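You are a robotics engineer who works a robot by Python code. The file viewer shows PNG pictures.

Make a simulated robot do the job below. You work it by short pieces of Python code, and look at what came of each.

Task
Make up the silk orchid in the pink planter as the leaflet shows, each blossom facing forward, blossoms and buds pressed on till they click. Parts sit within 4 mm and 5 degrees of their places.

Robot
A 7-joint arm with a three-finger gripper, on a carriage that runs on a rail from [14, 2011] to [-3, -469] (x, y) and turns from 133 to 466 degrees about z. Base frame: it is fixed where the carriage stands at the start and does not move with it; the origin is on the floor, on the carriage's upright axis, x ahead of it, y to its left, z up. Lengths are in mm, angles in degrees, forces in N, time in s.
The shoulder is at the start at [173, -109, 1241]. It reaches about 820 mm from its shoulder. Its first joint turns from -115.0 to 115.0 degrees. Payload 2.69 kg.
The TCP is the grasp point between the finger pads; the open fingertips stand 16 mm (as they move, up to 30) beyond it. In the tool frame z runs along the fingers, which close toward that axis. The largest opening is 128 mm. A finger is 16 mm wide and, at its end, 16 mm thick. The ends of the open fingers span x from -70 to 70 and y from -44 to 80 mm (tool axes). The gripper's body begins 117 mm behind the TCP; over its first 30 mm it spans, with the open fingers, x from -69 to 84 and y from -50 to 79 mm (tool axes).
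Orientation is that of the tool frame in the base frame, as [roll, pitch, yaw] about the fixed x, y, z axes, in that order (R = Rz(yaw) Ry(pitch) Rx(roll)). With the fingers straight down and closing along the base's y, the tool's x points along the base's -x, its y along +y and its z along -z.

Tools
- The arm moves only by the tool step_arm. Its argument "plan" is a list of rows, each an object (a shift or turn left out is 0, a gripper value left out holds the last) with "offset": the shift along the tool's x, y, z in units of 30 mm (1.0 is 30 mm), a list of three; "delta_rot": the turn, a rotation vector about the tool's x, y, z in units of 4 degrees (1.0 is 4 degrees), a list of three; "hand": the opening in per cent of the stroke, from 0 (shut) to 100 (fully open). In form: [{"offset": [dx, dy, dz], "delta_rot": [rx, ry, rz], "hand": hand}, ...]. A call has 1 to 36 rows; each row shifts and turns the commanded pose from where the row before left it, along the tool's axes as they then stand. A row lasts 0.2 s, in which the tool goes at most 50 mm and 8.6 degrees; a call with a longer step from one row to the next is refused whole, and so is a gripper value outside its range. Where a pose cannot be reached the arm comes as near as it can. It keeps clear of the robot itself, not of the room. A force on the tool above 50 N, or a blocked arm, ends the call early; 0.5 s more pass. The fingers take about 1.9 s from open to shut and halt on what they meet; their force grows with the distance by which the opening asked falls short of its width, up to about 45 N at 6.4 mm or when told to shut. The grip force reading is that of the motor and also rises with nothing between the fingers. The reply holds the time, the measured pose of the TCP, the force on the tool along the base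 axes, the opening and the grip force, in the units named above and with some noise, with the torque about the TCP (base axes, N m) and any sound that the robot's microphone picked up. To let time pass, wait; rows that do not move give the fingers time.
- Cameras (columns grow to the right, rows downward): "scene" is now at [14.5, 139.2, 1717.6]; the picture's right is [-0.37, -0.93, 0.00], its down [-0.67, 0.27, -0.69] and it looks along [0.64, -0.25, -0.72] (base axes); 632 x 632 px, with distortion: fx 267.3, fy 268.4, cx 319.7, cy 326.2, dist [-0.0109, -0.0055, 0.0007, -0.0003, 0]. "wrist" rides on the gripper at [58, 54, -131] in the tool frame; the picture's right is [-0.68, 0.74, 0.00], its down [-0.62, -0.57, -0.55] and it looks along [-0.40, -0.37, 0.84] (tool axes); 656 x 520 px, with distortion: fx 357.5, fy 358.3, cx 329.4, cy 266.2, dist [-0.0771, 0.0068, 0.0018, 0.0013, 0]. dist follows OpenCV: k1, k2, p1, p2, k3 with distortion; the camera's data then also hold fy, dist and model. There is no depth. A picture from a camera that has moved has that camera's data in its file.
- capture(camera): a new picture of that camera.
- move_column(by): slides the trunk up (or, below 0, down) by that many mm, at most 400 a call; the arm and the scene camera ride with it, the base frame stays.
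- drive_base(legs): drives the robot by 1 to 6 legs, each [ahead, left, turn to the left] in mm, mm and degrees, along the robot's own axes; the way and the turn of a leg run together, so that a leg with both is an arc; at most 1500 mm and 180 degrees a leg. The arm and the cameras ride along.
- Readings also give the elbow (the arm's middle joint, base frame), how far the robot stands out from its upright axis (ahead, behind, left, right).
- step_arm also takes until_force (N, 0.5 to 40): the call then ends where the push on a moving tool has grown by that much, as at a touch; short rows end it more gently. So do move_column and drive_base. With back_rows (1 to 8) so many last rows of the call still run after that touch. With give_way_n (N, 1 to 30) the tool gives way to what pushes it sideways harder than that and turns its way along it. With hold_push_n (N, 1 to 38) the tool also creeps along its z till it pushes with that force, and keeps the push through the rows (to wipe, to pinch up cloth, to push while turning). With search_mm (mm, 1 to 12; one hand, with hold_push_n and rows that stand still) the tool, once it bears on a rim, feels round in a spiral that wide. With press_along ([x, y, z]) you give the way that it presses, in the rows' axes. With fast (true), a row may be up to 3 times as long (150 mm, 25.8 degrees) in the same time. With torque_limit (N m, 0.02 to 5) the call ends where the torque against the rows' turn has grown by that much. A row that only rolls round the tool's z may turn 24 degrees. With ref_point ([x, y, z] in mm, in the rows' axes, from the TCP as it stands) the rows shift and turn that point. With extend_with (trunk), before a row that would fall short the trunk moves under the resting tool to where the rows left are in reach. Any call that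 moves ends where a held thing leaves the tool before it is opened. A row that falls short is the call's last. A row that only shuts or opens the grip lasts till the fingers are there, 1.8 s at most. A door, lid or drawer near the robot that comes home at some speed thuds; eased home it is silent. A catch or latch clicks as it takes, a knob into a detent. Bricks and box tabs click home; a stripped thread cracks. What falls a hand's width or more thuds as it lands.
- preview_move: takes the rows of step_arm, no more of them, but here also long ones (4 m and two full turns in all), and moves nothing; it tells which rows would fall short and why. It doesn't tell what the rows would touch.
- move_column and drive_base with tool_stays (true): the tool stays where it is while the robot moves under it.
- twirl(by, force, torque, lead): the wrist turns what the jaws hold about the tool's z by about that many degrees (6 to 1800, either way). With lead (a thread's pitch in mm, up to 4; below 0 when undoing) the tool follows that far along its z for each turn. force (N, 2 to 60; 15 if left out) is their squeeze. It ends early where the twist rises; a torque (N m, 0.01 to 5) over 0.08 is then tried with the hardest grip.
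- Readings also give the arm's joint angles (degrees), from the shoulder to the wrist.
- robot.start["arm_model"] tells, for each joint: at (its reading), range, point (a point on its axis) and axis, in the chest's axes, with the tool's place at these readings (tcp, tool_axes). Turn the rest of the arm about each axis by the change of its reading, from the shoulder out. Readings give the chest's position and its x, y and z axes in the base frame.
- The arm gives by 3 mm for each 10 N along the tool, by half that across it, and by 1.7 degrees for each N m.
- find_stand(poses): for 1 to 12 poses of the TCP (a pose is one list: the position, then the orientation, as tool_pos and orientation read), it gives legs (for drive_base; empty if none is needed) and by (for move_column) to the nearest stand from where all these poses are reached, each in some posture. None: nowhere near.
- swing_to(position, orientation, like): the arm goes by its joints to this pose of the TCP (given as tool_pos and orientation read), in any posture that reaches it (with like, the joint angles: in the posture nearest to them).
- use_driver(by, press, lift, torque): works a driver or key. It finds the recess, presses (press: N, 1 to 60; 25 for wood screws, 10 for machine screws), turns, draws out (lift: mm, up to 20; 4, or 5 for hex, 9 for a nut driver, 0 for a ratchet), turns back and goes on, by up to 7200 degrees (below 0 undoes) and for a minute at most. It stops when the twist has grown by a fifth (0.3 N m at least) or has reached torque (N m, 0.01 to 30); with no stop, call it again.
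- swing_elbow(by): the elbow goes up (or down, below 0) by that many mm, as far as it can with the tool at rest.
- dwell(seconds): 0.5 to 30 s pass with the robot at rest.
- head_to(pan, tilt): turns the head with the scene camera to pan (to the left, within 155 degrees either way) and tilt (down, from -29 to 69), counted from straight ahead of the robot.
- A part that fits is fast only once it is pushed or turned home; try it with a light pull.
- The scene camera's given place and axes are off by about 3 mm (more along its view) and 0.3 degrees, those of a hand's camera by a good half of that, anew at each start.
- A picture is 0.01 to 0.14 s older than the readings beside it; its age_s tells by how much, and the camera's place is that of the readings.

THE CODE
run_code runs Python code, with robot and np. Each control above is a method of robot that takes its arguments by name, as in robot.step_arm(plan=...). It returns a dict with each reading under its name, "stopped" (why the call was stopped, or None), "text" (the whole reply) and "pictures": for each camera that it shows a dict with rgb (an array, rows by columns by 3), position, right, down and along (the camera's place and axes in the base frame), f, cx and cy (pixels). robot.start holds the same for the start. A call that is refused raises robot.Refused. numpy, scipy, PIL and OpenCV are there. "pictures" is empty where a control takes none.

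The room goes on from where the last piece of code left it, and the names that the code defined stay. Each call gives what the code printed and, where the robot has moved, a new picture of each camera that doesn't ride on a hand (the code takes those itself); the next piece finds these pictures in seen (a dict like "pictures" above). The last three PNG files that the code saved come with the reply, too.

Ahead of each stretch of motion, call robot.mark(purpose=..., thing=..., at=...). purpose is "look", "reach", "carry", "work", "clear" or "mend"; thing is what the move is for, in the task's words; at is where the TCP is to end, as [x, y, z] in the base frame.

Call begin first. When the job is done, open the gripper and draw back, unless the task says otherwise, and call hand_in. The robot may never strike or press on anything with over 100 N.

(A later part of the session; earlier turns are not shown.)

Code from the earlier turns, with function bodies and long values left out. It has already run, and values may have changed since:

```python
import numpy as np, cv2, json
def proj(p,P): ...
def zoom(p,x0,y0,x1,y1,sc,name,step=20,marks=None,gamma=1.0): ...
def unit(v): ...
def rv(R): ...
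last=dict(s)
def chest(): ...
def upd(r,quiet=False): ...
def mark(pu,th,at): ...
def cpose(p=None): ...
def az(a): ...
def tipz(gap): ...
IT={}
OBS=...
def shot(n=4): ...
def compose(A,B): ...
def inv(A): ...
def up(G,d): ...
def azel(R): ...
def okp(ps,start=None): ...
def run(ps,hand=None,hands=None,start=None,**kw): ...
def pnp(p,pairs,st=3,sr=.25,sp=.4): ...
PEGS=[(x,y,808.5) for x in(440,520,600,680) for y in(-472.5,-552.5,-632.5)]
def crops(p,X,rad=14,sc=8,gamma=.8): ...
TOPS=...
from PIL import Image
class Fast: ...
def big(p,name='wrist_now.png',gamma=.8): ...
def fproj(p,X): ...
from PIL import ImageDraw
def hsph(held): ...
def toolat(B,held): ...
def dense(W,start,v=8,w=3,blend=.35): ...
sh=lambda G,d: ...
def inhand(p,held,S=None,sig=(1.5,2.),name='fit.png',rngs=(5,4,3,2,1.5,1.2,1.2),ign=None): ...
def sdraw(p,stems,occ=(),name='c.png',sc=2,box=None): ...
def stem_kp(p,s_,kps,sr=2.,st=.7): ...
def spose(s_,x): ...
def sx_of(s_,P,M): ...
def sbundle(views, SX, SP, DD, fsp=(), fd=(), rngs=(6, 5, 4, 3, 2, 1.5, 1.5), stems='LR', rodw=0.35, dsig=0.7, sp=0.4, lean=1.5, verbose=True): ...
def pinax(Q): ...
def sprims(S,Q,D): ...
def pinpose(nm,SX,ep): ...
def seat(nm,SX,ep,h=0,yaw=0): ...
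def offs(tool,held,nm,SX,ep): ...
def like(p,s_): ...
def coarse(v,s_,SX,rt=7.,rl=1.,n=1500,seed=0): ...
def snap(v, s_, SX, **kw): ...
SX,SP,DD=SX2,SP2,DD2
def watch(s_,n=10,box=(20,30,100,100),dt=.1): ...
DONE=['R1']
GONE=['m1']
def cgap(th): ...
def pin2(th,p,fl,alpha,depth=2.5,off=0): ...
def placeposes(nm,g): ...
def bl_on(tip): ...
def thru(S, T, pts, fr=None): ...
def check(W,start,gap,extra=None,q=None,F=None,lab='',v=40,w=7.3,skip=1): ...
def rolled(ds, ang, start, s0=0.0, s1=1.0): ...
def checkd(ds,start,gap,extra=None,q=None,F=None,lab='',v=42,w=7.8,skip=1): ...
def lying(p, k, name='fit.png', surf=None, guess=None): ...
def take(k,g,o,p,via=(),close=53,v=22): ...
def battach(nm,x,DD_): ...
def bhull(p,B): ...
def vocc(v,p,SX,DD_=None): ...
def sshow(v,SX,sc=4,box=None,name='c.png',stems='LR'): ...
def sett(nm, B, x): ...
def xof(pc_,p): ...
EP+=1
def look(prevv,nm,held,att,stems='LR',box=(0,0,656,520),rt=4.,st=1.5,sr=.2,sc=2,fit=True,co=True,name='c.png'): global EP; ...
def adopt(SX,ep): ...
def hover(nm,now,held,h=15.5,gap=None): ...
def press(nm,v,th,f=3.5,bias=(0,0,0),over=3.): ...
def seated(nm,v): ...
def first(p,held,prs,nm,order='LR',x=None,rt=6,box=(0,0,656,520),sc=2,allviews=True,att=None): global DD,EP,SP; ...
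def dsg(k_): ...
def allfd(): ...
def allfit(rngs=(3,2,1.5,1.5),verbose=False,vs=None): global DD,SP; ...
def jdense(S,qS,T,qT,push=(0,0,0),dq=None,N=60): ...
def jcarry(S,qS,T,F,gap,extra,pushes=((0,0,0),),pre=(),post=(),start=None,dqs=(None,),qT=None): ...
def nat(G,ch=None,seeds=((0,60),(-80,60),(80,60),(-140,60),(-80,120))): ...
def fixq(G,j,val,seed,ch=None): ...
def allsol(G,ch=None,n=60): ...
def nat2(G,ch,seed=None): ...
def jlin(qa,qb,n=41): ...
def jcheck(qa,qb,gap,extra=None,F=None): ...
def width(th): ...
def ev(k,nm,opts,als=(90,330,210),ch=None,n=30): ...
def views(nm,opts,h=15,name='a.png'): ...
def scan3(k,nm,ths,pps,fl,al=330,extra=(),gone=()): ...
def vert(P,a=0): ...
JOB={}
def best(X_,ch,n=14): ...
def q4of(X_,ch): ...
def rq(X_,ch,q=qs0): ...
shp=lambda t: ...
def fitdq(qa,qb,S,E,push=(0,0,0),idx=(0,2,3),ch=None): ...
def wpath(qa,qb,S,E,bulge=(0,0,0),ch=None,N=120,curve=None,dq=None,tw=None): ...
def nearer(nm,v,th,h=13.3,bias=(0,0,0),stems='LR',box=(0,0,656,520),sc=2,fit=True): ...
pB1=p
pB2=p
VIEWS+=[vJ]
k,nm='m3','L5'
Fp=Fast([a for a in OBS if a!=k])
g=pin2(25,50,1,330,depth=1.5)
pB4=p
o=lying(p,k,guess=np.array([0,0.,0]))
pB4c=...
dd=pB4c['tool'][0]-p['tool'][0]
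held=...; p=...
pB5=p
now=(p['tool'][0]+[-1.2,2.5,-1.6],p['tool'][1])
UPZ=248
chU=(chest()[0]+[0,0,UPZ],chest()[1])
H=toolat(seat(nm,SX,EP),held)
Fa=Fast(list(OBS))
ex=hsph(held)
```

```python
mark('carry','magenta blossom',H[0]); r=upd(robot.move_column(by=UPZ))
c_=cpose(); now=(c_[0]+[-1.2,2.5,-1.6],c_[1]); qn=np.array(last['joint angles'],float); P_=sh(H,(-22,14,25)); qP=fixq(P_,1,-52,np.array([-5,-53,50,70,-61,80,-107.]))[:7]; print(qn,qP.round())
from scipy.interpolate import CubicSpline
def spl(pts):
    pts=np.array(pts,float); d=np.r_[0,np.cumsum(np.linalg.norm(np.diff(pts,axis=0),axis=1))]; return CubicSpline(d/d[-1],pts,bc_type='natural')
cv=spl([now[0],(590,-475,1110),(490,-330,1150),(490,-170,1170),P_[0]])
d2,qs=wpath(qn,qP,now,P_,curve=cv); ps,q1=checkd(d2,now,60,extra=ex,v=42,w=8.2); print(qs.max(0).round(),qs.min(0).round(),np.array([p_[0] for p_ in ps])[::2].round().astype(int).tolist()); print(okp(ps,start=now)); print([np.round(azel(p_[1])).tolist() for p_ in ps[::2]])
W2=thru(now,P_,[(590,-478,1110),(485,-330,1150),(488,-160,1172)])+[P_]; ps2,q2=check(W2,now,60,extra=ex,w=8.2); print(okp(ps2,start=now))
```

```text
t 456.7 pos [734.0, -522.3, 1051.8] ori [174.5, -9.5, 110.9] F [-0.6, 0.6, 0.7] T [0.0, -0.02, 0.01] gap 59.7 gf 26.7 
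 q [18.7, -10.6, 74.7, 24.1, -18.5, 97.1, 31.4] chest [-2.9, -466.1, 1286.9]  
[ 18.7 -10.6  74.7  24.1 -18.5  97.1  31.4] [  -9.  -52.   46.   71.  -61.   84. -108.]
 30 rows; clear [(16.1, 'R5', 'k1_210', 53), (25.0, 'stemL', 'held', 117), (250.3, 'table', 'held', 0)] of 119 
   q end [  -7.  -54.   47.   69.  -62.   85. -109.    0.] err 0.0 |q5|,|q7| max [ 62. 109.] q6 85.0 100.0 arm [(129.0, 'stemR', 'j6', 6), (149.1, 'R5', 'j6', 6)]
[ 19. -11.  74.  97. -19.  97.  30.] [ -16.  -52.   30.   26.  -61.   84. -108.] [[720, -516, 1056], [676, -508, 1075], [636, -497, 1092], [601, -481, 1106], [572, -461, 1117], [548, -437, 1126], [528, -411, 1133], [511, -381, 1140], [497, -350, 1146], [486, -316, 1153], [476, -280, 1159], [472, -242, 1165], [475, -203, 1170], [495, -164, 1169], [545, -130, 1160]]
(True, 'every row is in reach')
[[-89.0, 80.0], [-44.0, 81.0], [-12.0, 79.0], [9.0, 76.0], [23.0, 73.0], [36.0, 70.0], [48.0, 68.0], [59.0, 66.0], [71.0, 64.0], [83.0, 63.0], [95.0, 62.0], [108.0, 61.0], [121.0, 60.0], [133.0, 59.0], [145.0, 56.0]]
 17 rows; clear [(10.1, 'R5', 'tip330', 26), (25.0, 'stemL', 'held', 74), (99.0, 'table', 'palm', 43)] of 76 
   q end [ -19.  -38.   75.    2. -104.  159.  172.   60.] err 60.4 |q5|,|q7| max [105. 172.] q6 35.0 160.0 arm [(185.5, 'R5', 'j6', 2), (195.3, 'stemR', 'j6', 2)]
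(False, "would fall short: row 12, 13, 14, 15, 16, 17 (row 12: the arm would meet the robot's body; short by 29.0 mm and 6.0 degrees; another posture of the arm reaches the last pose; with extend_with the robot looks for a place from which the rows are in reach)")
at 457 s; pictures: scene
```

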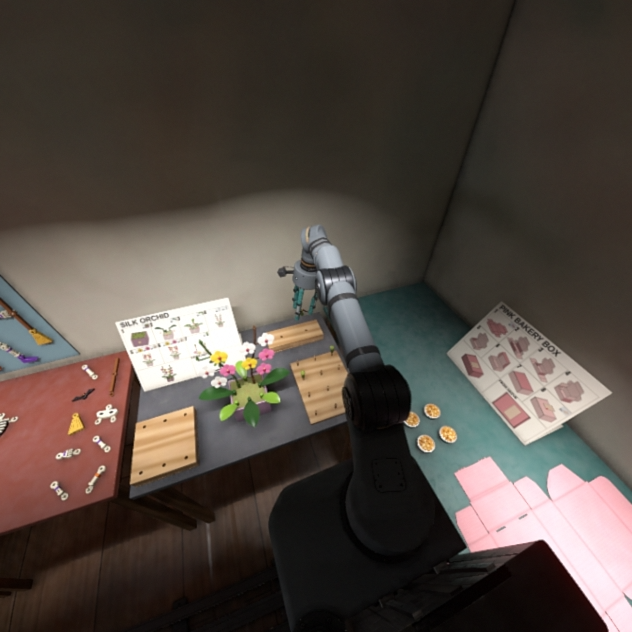

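```python
cv=spl([now[0],(595,-478,1130),(490,-335,1185),(490,-175,1195),P_[0]])
d2,qs=wpath(qn,qP,now,P_,curve=cv,dq=(0,0,0,0,0,-14,0)); ps,q1=checkd(d2,now,60,extra=ex,v=42,w=8.2); print([np.round(azel(p_[1])).tolist() for p_ in ps[::2]]); ok=okp(ps,start=now); print(ok)
cl=Fa(d2[:-6],60,extra=ex).min(); print(cl)
if ok[0] and cl>22:
    r=run(ps,start=now); pH=shot(); h1=inhand(pH,held); big(pH); print({a:proj(pH,np.array(TOPS[a])[None]).round(1).tolist() for a in TOPS})
```

```text
30 rows; clear [(25.0, 'stemL', 'held', 117), (33.8, 'R5', 'held', 50), (251.8, 'table', 'held', 0)] of 119 
   q end [  -6.  -55.   48.   68.  -62.   86. -110.    0.] err 0.0 |q5|,|q7| max [ 62. 110.] q6 86.0 95.0 arm [(165.4, 'stemR', 'j6', 5), (178.7, 'R5', 'j6', 5)]
[[-91.0, 80.0], [-50.0, 83.0], [-4.0, 83.0], [26.0, 81.0], [46.0, 79.0], [60.0, 77.0], [73.0, 74.0], [84.0, 72.0], [96.0, 71.0], [107.0, 69.0], [118.0, 67.0], [128.0, 65.0], [137.0, 63.0], [143.0, 60.0], [146.0, 56.0]]
(True, 'every row is in reach')
22.0
at 457 s; pictures: scene
```

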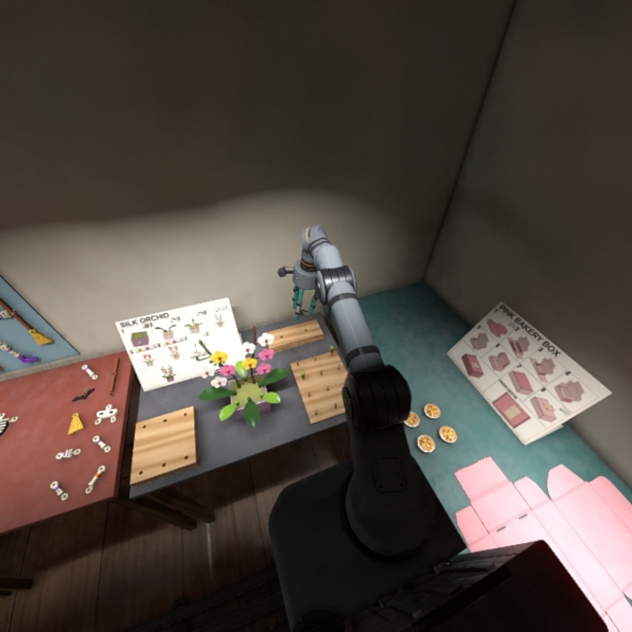

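```python
r=run(ps,start=now); pH=shot(); h1=inhand(pH,held); big(pH); print({a:proj(pH,np.array(TOPS[a])[None]).round(1).tolist() for a in TOPS})
```

```text
t 463.2 pos [563.5, -124.3, 1161.5] ori [170.7, -34.1, -16.4] F [0.1, 0.6, 0.1] T [0.03, -0.02, 0.0] gap 59.7 gf 26.9 
 q [-7.1, -53.6, 46.7, 68.4, -62.0, 85.8, -109.8] chest [-3.3, -466.3, 1283.4]  
  >> joints allow a turn about the tool's z of: [320.0, -60.0]
 cam-err [ 2.99 -1.58  4.9 ] [ 0.06 -0.08 -0.15]
in hand: shift [ 0.13  0.1  -0.28] turn(blossom axes) [ 0.16 -0.2   0.3 ] rms 0.08 127 29 sd [0.12 0.07 0.5  0.17 0.19 0.3 ]
{'B': [408.5, 132.7], 'L': [419.3, 185.8], 'FL': [453.2, 204.1], 'F': [476.9, 172.4], 'R': [464.5, 117.5], 'FR': [498.2, 137.7]}
at 463 s; pictures: scene, fit.png, wrist_now.png
```

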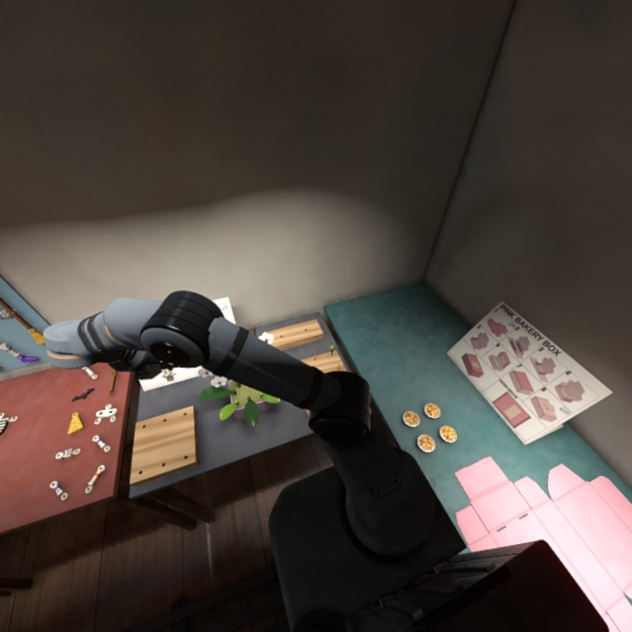

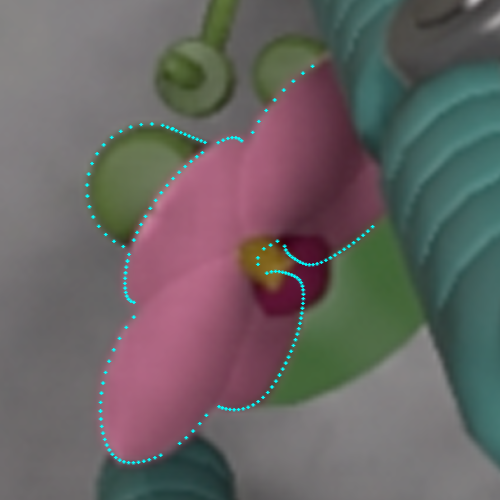

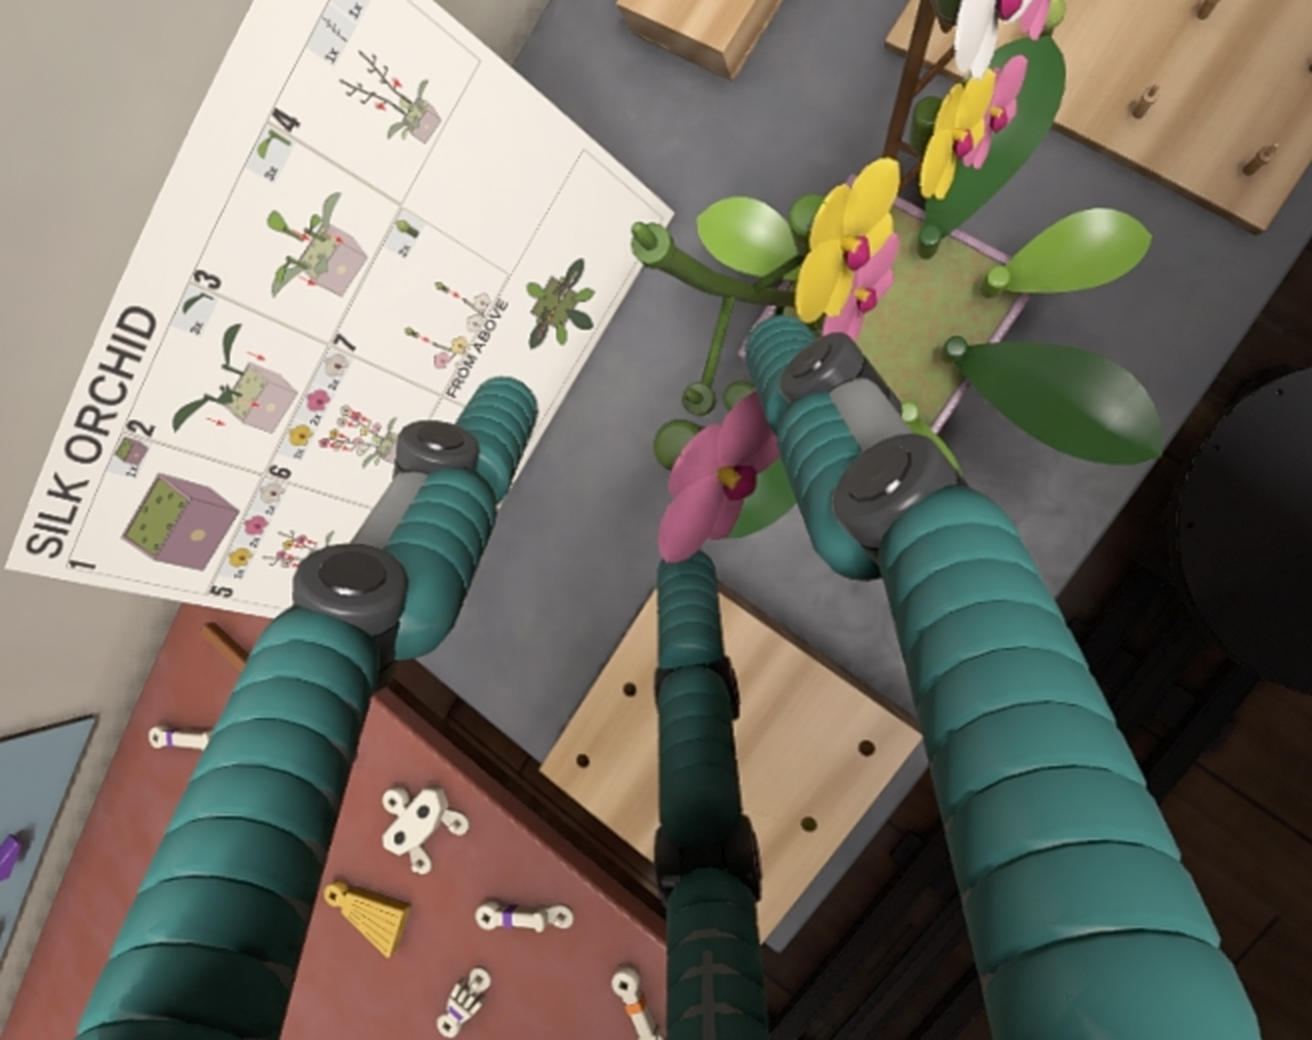

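```python
ks_=['FL','F','R','FR']; crops(pH,[(454.5,206),(478,173),(465,117),(499,138)],rad=9,sc=13).save('a.png')
```

```text
[[454.5, 206.0], [478.0, 173.0], [465.0, 117.0], [499.0, 138.0]]
at 463 s; pictures: a.png
```

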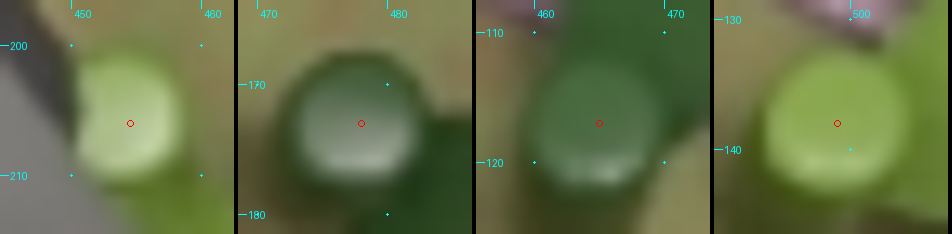

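```python
prs=[(np.array(TOPS[a]),u) for a,u in zip(ks_,[(453.8,205.7),(477.7,172.8),(464.9,117.2),(499,137.8)])]
held=h1; vH=first(pH,held,prs,'L5',box=(280,0,600,300),sc=4)
```

```text
pnp [ 1.18 -1.61 -5.46  0.02 -0.05 -0.19] res px [-0.  -0.5 -0.   0.1 -0.   0.2  0.1 -0. ] sd [2.83 2.83 3.32]
coarse L [ 1.1 -1.5 -8.4 -0.1 -0.3] score 0.38
coarse R [-0.5 -1.  -1.8 -0.8 -0.2] score 0.51
cam [ 4.34 -0.52 -3.1  -0.05  0.46 -0.07] {'pts': [-0.2, -1.0, -0.3, -0.1, -0.1, 0.2, -0.2, 0.0], 'L': (0.27, 223), 'R': (0.21, 99), 'R1': (0.1, 83), 'R2': (0.18, 158), 'L2': (0.13, 52), 'R3': (0.12, 36), 'L3': (0.23, 10), 'L4': (0.14, 165), 'R4': (0.24, 62)}
stem (37, 'L') [ 0.43 -0.03  0.2  -1.03 -0.92 -0.44]
stem (37, 'R') [ 0.37  0.05 -0.22  0.88 -0.18  0.44]
mouth over collar 27.26 side [-15.81  10.45  -0.44] turn off [-0.2  0.3 -0.3]
all: cam [ 4.17 -0.67 -3.08 -0.03  0.44 -0.06] {'pts': [-0.2, -1.0, -0.3, -0.1, -0.0, 0.2, -0.2, 0.0], 'L': (0.28, 223), 'R': (0.18, 99), 'R1': (0.09, 83), 'R2': (0.18, 158), 'L2': (0.15, 52), 'R3': (0.11, 36), 'L3': (0.25, 10), 'L4': (0.15, 165), 'R4': (0.18, 62)} [[0.41, -0.03, 0.2, -1.01, -0.93, -0.41], [0.33, 0.01, -0.2, 0.87, -0.18, 0.46]] fo -0.40
{'L1': [0.1, 0.3, 0.5], 'L2': [-0.1, 0.1, 0.4], 'L3': [0.6, -0.0, -0.0], 'L4': [-0.4, 0.1, 0.5], 'L5': [1.1, -0.2, -0.1], 'Lt': [0.3, -0.1, 0.5], 'R1': [0.1, 0.2, 0.6], 'R2': [-0.1, 0.2, 0.3], 'R3': [0.3, -0.2, -0.1], 'R4': [-0.2, 0.1, 0.4], 'R5': [0.7, 0.0, -0.1], 'Rt': [0.4, -0.2, 0.6], 'Rb1': [-0.3, 0.7, 0.5], 'Rr1': [-0.0, -0.4, -0.2], 'Rb2': [0.1, 0.4, 0.2], 'Rr2': [-0.1, -0.0, -0.2], 'Lb1': [-0.6, 0.9, 0.5], 'Lr1': [-0.2, 0.3, 0.2], 'Lb2': [-0.1, 0.3, 0.2], 'Lr2': [-0.0, 0.9, 0.4], 'Rb3': [-0.2, 1.0, 0.8], 'Rr3': [0.1, 0.1, -0.1], 'Lb3': [-0.8, 1.2, 0.6], 'Lr3': [-0.2, 0.4, 0.1], 'Lb4': [-0.2, 0.2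, 0.2], 'Lr4': [-0.1, 0.2, 0.4], 'Rb4': [0.0, 0.4, 0.2], 'Rr4': [-0.2, 0.2, -0.1], 'Rb5': [-0.0, 0.4, 0.2], 'Rr5': [-0.1, -0.4, -0.2]}
mouth over collar 27.29 side [-15.83  10.46  -0.44] turn off [-0.2  0.3 -0.3]
at 463 s; pictures: c.png
```

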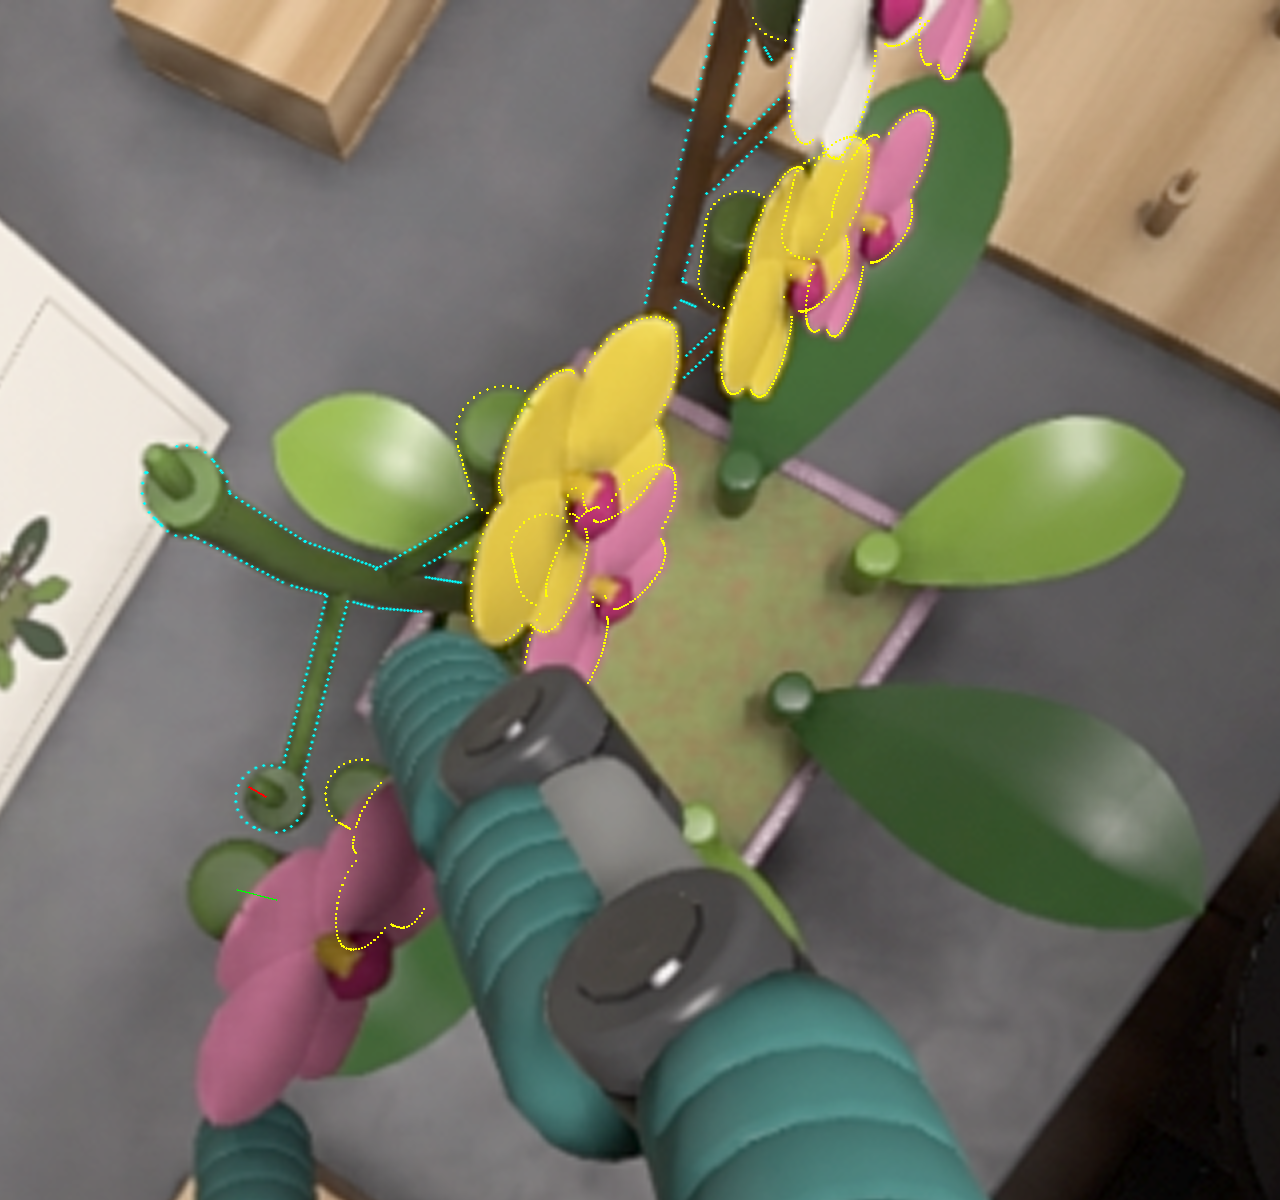

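```python
r=hover('L5',vH['tool'],held,h=16.5)
vI=look(vH,'L5',held,DONE,box=(280,0,600,300),sc=3)
```

```text
move [ 15.7 -10.8 -10.4] [(4.2, 'stemL', 'held', 8), (345.9, 'table', 'tip210', 2)] down [(13.9, 'L4', 'tip90', 2), (15.0, 'stemL', 'tip90', 0)]
t 464.5 pos [580.6, -136.8, 1150.3] ori [171.3, -34.1, -16.3] F [-0.6, 0.5, -0.1] T [0.05, 0.0, 0.02] gap 59.7 gf 26.7 
 q [-4.4, -54.3, 47.2, 69.6, -61.3, 81.8, -108.7] chest [-3.1, -466.2, 1283.3]  
  >> joints allow a turn about the tool's z of: [320.0, -60.0]
 cam-err [-3.86 -0.32  2.88] [ 0.3  -0.36  0.04]
in hand: shift [ 0.01  0.03 -0.04] turn(blossom axes) [-0.02 -0.03  0.08] rms 0.09 128 29 sd [0.13 0.08 0.51 0.17 0.19 0.31]
coarse L [-0.3  0.4 -4.  -0.  -0.1] score 0.35
cam [ 0.17 -0.24  0.34 -0.06 -0.01  0.01] {'L': (0.17, 100), 'R': (0.21, 129), 'R1': (0.12, 66), 'R2': (0.15, 146), 'L2': (0.21, 33), 'R3': (0.1, 35), 'L3': (0.06, 34), 'L4': (0.13, 135), 'R4': (0.17, 86)}
stem (38, 'L') [ 0.03  0.13  0.19 -1.08 -1.06 -0.41]
stem (38, 'R') [-0.06 -0.1  -0.24  0.73 -0.32  0.39]
mouth over collar 16.42 side [ 0.34 -1.89  0.04] turn off [ 0.2  0.2 -0. ]
at 464 s; pictures: scene, c.png
```

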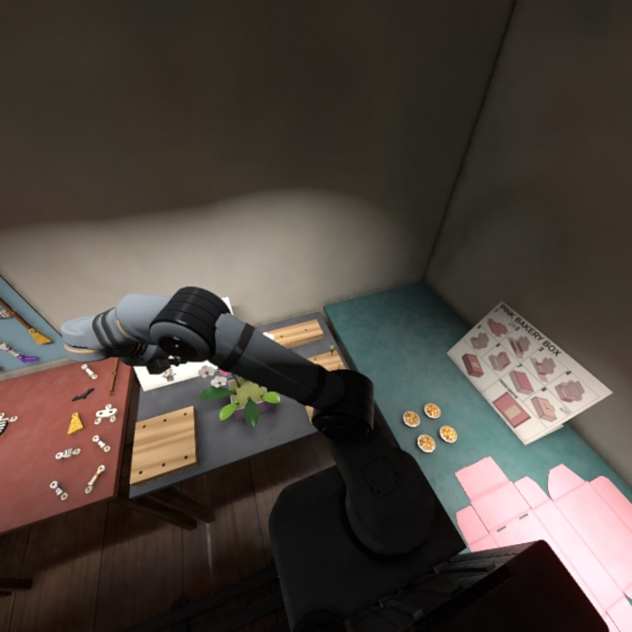

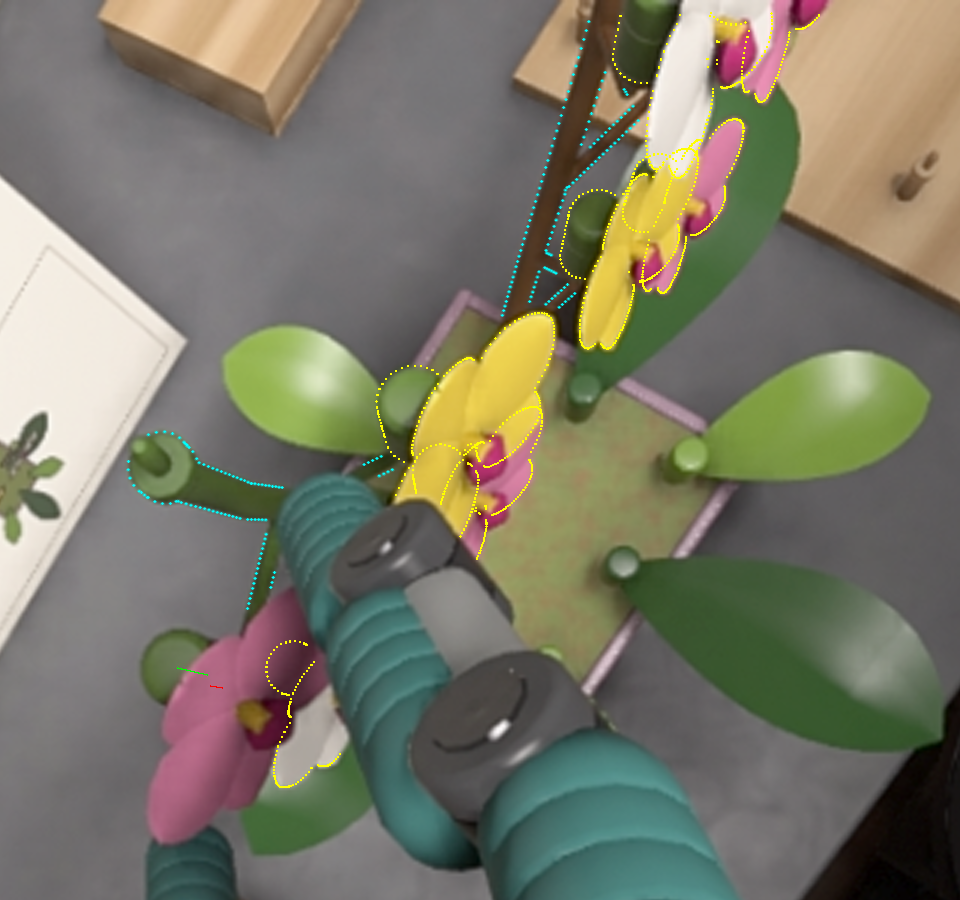

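```python
vK=nearer('L5',vI,'magenta blossom',h=13.8,bias=(-.6,-.4,0),box=(280,0,600,300),sc=3)
```

```text
t 465.2 pos [579.3, -135.6, 1147.6] ori [171.4, -34.1, -16.3] F [0.6, -0.5, -0.2] T [-0.02, 0.0, 0.01] gap 59.7 gf 27.7 
 q [-4.4, -54.5, 47.6, 69.7, -61.3, 81.6, -108.0] chest [-3.0, -466.2, 1283.3]  
  >> joints allow a turn about the tool's z of: [320.0, -70.0]
in hand: shift [ 0.01 -0.01  0.05] turn(blossom axes) [0.02 0.07 0.09] rms 0.12 127 29 sd [0.13 0.08 0.51 0.17 0.2  0.32]
coarse L [ 2.8 -1.2 -3.8  0.  -0.2] score 0.35
cam [-0.97  0.71  1.03  0.06  0.14 -0.01] {'L': (0.18, 123), 'R': (0.26, 127), 'R1': (0.11, 70), 'R2': (0.15, 154), 'L2': (0.24, 37), 'R3': (0.1, 36), 'L3': (0.1, 29), 'L4': (0.13, 140), 'R4': (0.17, 73)}
stem (39, 'L') [ 0.14  0.02  0.1  -1.08 -0.9  -0.39]
stem (39, 'R') [ 0.02 -0.14 -0.27  0.72 -0.13  0.49]
mouth over collar 12.93 side [-1.07 -0.28 -0.01] turn off [0.2 0.2 0.1]
at 465 s; pictures: scene, c.png
```

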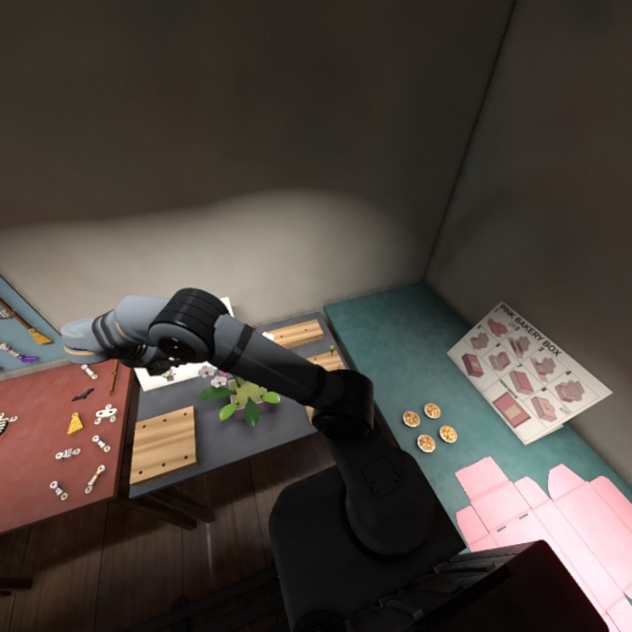

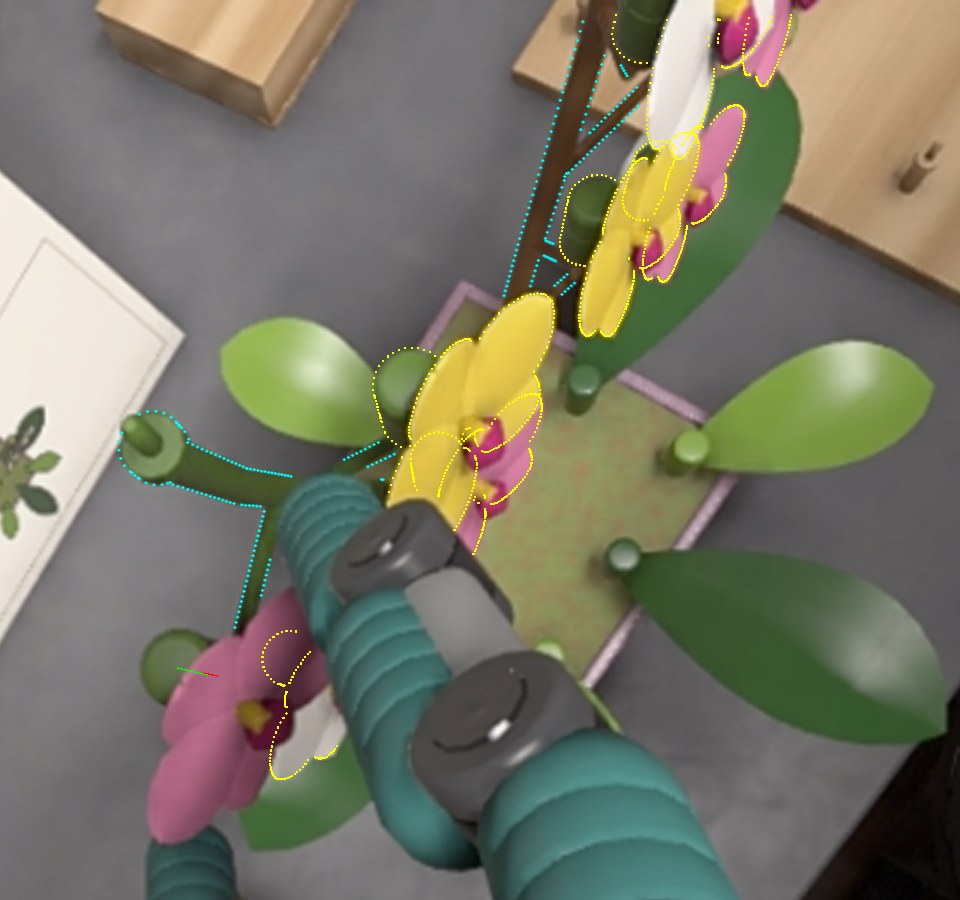

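```python
r=press('L5',vK,'magenta blossom',bias=(-.7,-.35,0),over=4)
vJ=look(vK,'L5',held,DONE,box=(280,0,600,300),sc=3)
```

```text
t 467.5 pos [581.3, -135.6, 1134.8] ori [171.1, -34.1, -16.2] F [-0.4, -1.0, -1.1] T [-0.15, 0.0, -0.02] gap 59.7 gf 26.9 
 q [-4.3, -54.6, 49.2, 69.8, -61.2, 80.1, -106.6] chest [-3.0, -466.4, 1283.3] STOP stopped in row 9: the force on the tool changed by as much as was asked; the commanded pose now lies on the row's line, as far along as the tool got
  >> joints allow a turn about the tool's z of: [310.0, -70.0]
  >> heard: snap
  >> stopped in row 9: the force on the tool changed by as much as was asked; the commanded pose now lies on the row's line, as far along as the tool got
in hand: shift [-0.   -0.02  0.06] turn(blossom axes) [0.02 0.   0.1 ] rms 0.12 126 29 sd [0.13 0.08 0.51 0.17 0.19 0.32]
coarse L [-0.1  0.3 -3.5  0.  -0. ] score 0.44
cam [ 1.28 -0.   -0.6   0.01 -0.15  0.05] {'L': (0.2, 150), 'R': (0.23, 125), 'R1': (0.1, 66), 'R2': (0.15, 153), 'L2': (0.15, 39), 'R3': (0.15, 30), 'L3': (0.22, 29), 'L4': (0.18, 140), 'R4': (0.61, 63)}
stem (40, 'L') [-0.02  0.17  0.23 -1.18 -0.74 -0.67]
stem (40, 'R') [-0.19 -0.17 -0.14  0.65 -0.36  0.41]
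mouth over collar 0.66 side [-1.14 -0.9   0.  ] turn off [ 0.1 -0.  -0.1]
at 467 s; pictures: scene, c.png
```

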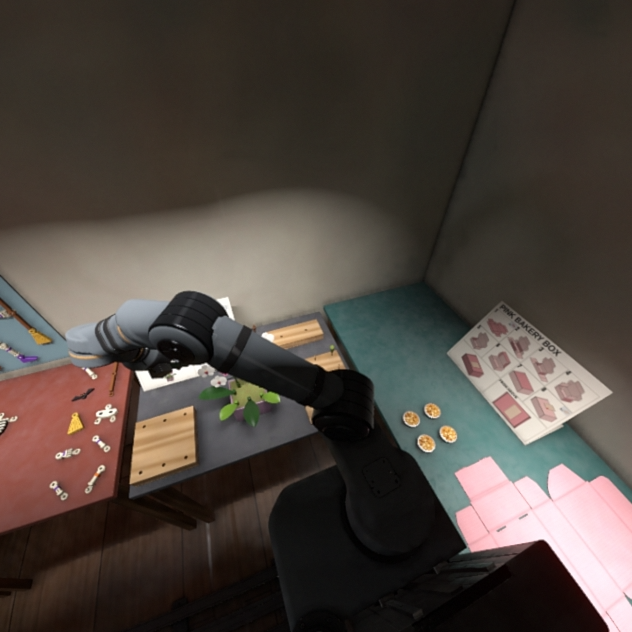

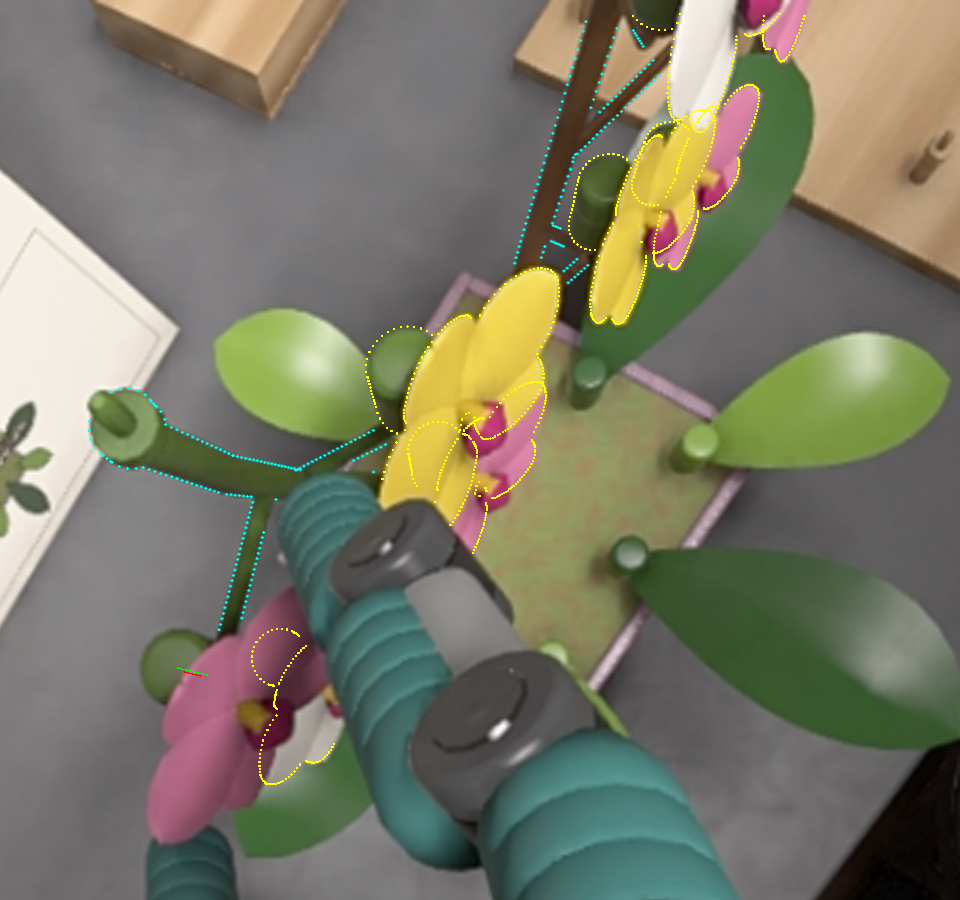

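```python
seated('L5',vJ); VIEWS+=[vJ]; now=vJ['tool']
ims=[zoom(pB2,530,175,645,255,8,None,step=10),zoom(pB4,35,190,140,260,8,None,step=10),zoom(pB5,280,400,345,520,6,None,step=10)]
W_=Image.new('RGB',(1320,1210)); W_.paste(ims[0],(0,0)); W_.paste(ims[1],(0,645)); W_.paste(ims[2],(925,0)); W_.save('a.png')
print(tipz(17),tipz(30),tipz(60))
```

```text
L5 seated off [-0.93  1.12  0.66] [0.  0.6 0. ]
21.785714285714285 22.342105263157894 22.023529411764706
at 467 s; pictures: a.png
```

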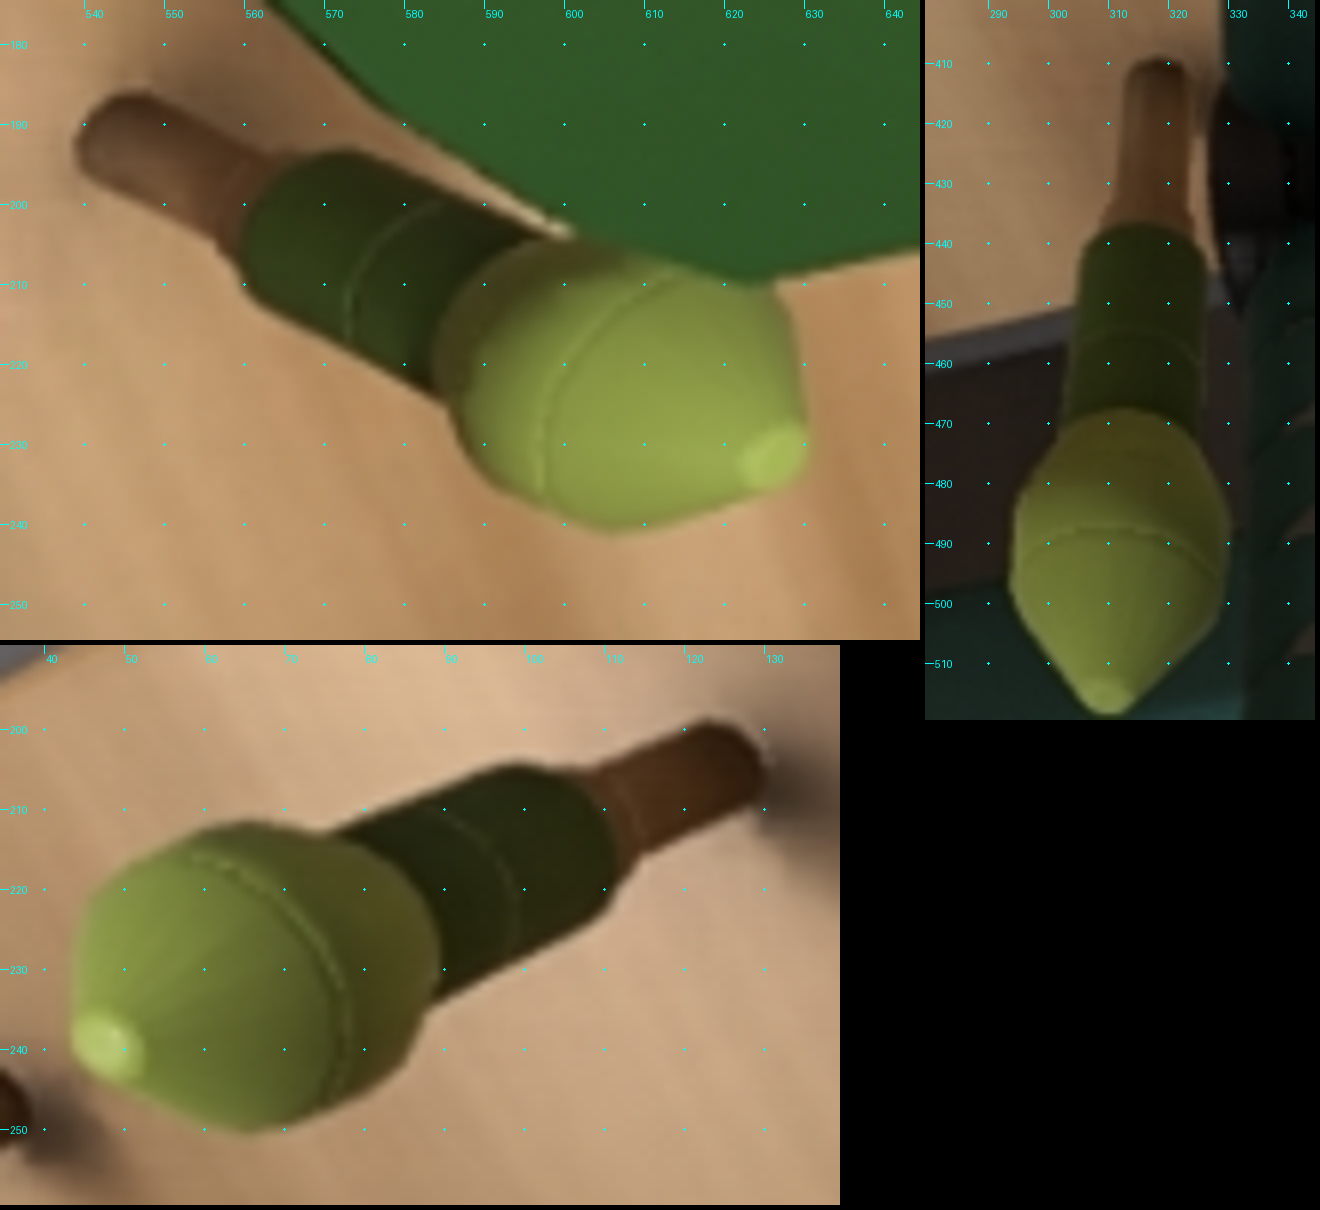

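```python
from scipy.spatial import ConvexHull
from scipy.ndimage import map_coordinates, gaussian_filter
from matplotlib.path import Path as MP_
BUD=np.array([6.0,22.5,5.5,30.,9.,36.5,8.,46.5,2.])  # rs, z1,r1, z2,r2, z3,r3, z4,r4
def brings(P,ax,B_,n=72):
    e1=unit(np.cross(ax,[0.3,1,0.1])); e2=np.cross(ax,e1); a=np.linspace(0,2*np.pi,n,endpoint=False); c=np.outer(np.cos(a),e1)+np.outer(np.sin(a),e2)
    ring=lambda z_,r_:P+ax*z_+c*r_
    return np.r_[ring(0,B_[0]-.6),ring(.6,B_[0]),ring(B_[1],B_[0])],np.r_[ring(B_[1],B_[2]),ring(B_[3],B_[4]),ring(B_[5],B_[6]),ring(B_[7],B_[8])]
def bhulls(p,P,ax,B_):
    out=[]
    for X_ in brings(P,ax,B_): u=fproj(p,X_); out.append(u[ConvexHull(u).vertices])
    return out
def sdist(poly,Q):
    a=poly; b=np.roll(poly,-1,0); d=b-a; n=np.c_[d[:,1],-d[:,0]]/np.linalg.norm(d,axis=1)[:,None]; return ((Q[:,None,:]-a[None])*n[None]).sum(2).max(1)
def bsample(poly,step=1.5):
    a=np.r_[poly,poly[:1]]; s=np.r_[0,np.cumsum(np.linalg.norm(np.diff(a,axis=0),axis=1))]; t=np.arange(0,s[-1],step); f=lambda t:np.c_[np.interp(t%s[-1],s,a[:,0]),np.interp(t%s[-1],s,a[:,1])]
    Q=f(t); d=f(t+1)-f(t-1); return Q,np.c_[d[:,1],-d[:,0]]/np.linalg.norm(d,axis=1)[:,None]
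def bedges(p,Hs,rng,mask=None,thr=3.):
    im=np.asarray(p['rgb'],float); out=[]
    for j,h_ in enumerate(Hs):
        Q,N=bsample(h_); ok=(Q>3).all(1)&(Q[:,0]<652)&(Q[:,1]<516)
        if j==0: ok&=sdist(Hs[1],Q)>2
        if mask is not None: ok&=~mask(Q)
        Q,N=Q[ok],N[ok]; ts=np.arange(-rng-1,rng+1.01,.25); S_=Q[:,None]+ts[None,:,None]*N[:,None]
        val=np.stack([map_coordinates(im[...,c],[S_[...,1],S_[...,0]],order=1) for c in range(3)],-1); gr=np.linalg.norm(val[:,6:]-val[:,:-6],axis=2)/1.5; tt=ts[3:-3]
        i=(gr*np.exp(-(tt/(1.5*rng))**2)).argmax(1); good=(gr[np.arange(len(i)),i]>thr)&(i>0)&(i<len(tt)-1); w=np.clip(gr-.6*gr[np.arange(len(i)),i][:,None],0,None)*(abs(tt[None]-tt[i][:,None])<=1); off=(w*tt).sum(1)/np.maximum(w.sum(1),1e-9)
        out.append((Q+off[:,None]*N)[good])
    return out
def bdraw(p,Hs,E=None,sc=8,pad=14):
    A_=np.concatenate(Hs); x0,y0=np.maximum(A_.min(0)-pad,0).astype(int); x1,y1=np.minimum(A_.max(0)+pad,[656,520]).astype(int); im=Image.fromarray((255*(np.asarray(p['rgb'])[y0:y1,x0:x1]/255.)**.75).astype(np.uint8)).resize(((x1-x0)*sc,(y1-y0)*sc),Image.BICUBIC); d=ImageDraw.Draw(im)
    for h_ in Hs:
        for u in(bsample(h_)[0]-[x0,y0]+.5)*sc: d.ellipse([u[0]-1,u[1]-1,u[0]+1,u[1]+1],fill=(0,255,255))
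    for e in(E or []):
        for u in(e-[x0,y0]+.5)*sc: d.ellipse([u[0]-1,u[1]-1,u[0]+1,u[1]+1],fill=(255,0,0))
    return im
crops(pB2,[(620,298),(646,364),(419,419),(467.5,464)],rad=9,sc=12).save('a.png'); crops(pB5,[(168.5,195),(252.5,348),(21,417.5),(196.5,484)],rad=9,sc=12).save('b.png'); crops(pB1,[(609.5,71),(640,157),(557.5,216.5),(589,278),(352.5,265),(447.5,369)],rad=8,sc=12).save('c.png')
```

```text
Traceback (most recent call last):
  File "code427", line 3, in <module>
    from matplotlib.path import Path as MP_
ModuleNotFoundError: No module named 'matplotlib'
at 467 s; pictures: none, as the robot has not moved
```

```python
from scipy.spatial import ConvexHull
from scipy.ndimage import map_coordinates
BUD=np.array([6.0,22.5,5.5,30.,9.,36.5,8.,46.5,2.])  # rs, z1,r1, z2,r2, z3,r3, z4,r4
def brings(P,ax,B_,n=72):
    e1=unit(np.cross(ax,[0.3,1,0.1])); e2=np.cross(ax,e1); a=np.linspace(0,2*np.pi,n,endpoint=False); c=np.outer(np.cos(a),e1)+np.outer(np.sin(a),e2)
    ring=lambda z_,r_:P+ax*z_+c*r_
    return np.r_[ring(0,B_[0]-.6),ring(.6,B_[0]),ring(B_[1],B_[0])],np.r_[ring(B_[1],B_[2]),ring(B_[3],B_[4]),ring(B_[5],B_[6]),ring(B_[7],B_[8])]
def bhulls(p,P,ax,B_):
    out=[]
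    for X_ in brings(P,ax,B_): u=fproj(p,X_); out.append(u[ConvexHull(u).vertices])
    return out
def bdist(poly,Q):
    a=poly; b=np.roll(poly,-1,0); d=b-a; n=np.c_[d[:,1],-d[:,0]]/np.linalg.norm(d,axis=1)[:,None]; return ((Q[:,None,:]-a[None])*n[None]).sum(2).max(1)
def bsample(poly,step=1.5):
    a=np.r_[poly,poly[:1]]; s=np.r_[0,np.cumsum(np.linalg.norm(np.diff(a,axis=0),axis=1))]; t=np.arange(0,s[-1],step); f=lambda t:np.c_[np.interp(t%s[-1],s,a[:,0]),np.interp(t%s[-1],s,a[:,1])]
    Q=f(t); d=f(t+1)-f(t-1); return Q,np.c_[d[:,1],-d[:,0]]/np.linalg.norm(d,axis=1)[:,None]
def bedges(p,Hs,rng,mask=None,thr=3.):
    im=np.asarray(p['rgb'],float); out=[]
    for j,h_ in enumerate(Hs):
        Q,N=bsample(h_); ok=(Q>3).all(1)&(Q[:,0]<652)&(Q[:,1]<516)
        if j==0: ok&=bdist(Hs[1],Q)>2
        if mask is not None: ok&=~mask(Q)
        Q,N=Q[ok],N[ok]; ts=np.arange(-rng-1,rng+1.01,.25); S_=Q[:,None]+ts[None,:,None]*N[:,None]
        if not len(Q): out.append(np.zeros((0,2))); continue
        val=np.stack([map_coordinates(im[...,c],[S_[...,1],S_[...,0]],order=1) for c in range(3)],-1); gr=np.linalg.norm(val[:,6:]-val[:,:-6],axis=2)/1.5; tt=ts[3:-3]
        i=(gr*np.exp(-(tt/(1.5*rng))**2)).argmax(1); good=(gr[np.arange(len(i)),i]>thr)&(i>0)&(i<len(tt)-1); w=np.clip(gr-.6*gr[np.arange(len(i)),i][:,None],0,None)*(abs(tt[None]-tt[i][:,None])<=1); off=(w*tt).sum(1)/np.maximum(w.sum(1),1e-9)
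        out.append((Q+off[:,None]*N)[good])
    return out
def bdraw(p,Hs,E=None,sc=8,pad=14):
    A_=np.concatenate(Hs); x0,y0=np.maximum(A_.min(0)-pad,0).astype(int); x1,y1=np.minimum(A_.max(0)+pad,[656,520]).astype(int); im=Image.fromarray((255*(np.asarray(p['rgb'])[y0:y1,x0:x1]/255.)**.75).astype(np.uint8)).resize(((x1-x0)*sc,(y1-y0)*sc),Image.BICUBIC); d=ImageDraw.Draw(im)
    for h_ in Hs:
        for u in(bsample(h_)[0]-[x0,y0]+.5)*sc: d.ellipse([u[0]-1,u[1]-1,u[0]+1,u[1]+1],fill=(0,255,255))
    for e in(E or []):
        for u in(e-[x0,y0]+.5)*sc: d.ellipse([u[0]-1,u[1]-1,u[0]+1,u[1]+1],fill=(255,0,0))
    return im
crops(pB2,[(620,298),(646,364),(419,419),(467.5,464)],rad=9,sc=12).save('a.png'); crops(pB5,[(168.5,195),(252.5,348),(21,417.5),(196.5,484)],rad=9,sc=12).save('b.png'); crops(pB1,[(609.5,71),(640,157),(557.5,216.5),(589,278),(352.5,265),(447.5,369)],rad=8,sc=12).save('c.png')
```

```text
[[620.0, 298.0], [646.0, 364.0], [419.0, 419.0], [467.5, 464.0]]
[[168.5, 195.0], [252.5, 348.0], [21.0, 417.5], [196.5, 484.0]]
[[609.5, 71.0], [640.0, 157.0], [557.5, 216.5], [589.0, 278.0], [352.5, 265.0], [447.5, 369.0]]
at 467 s; pictures: a.png, b.png, c.png
```

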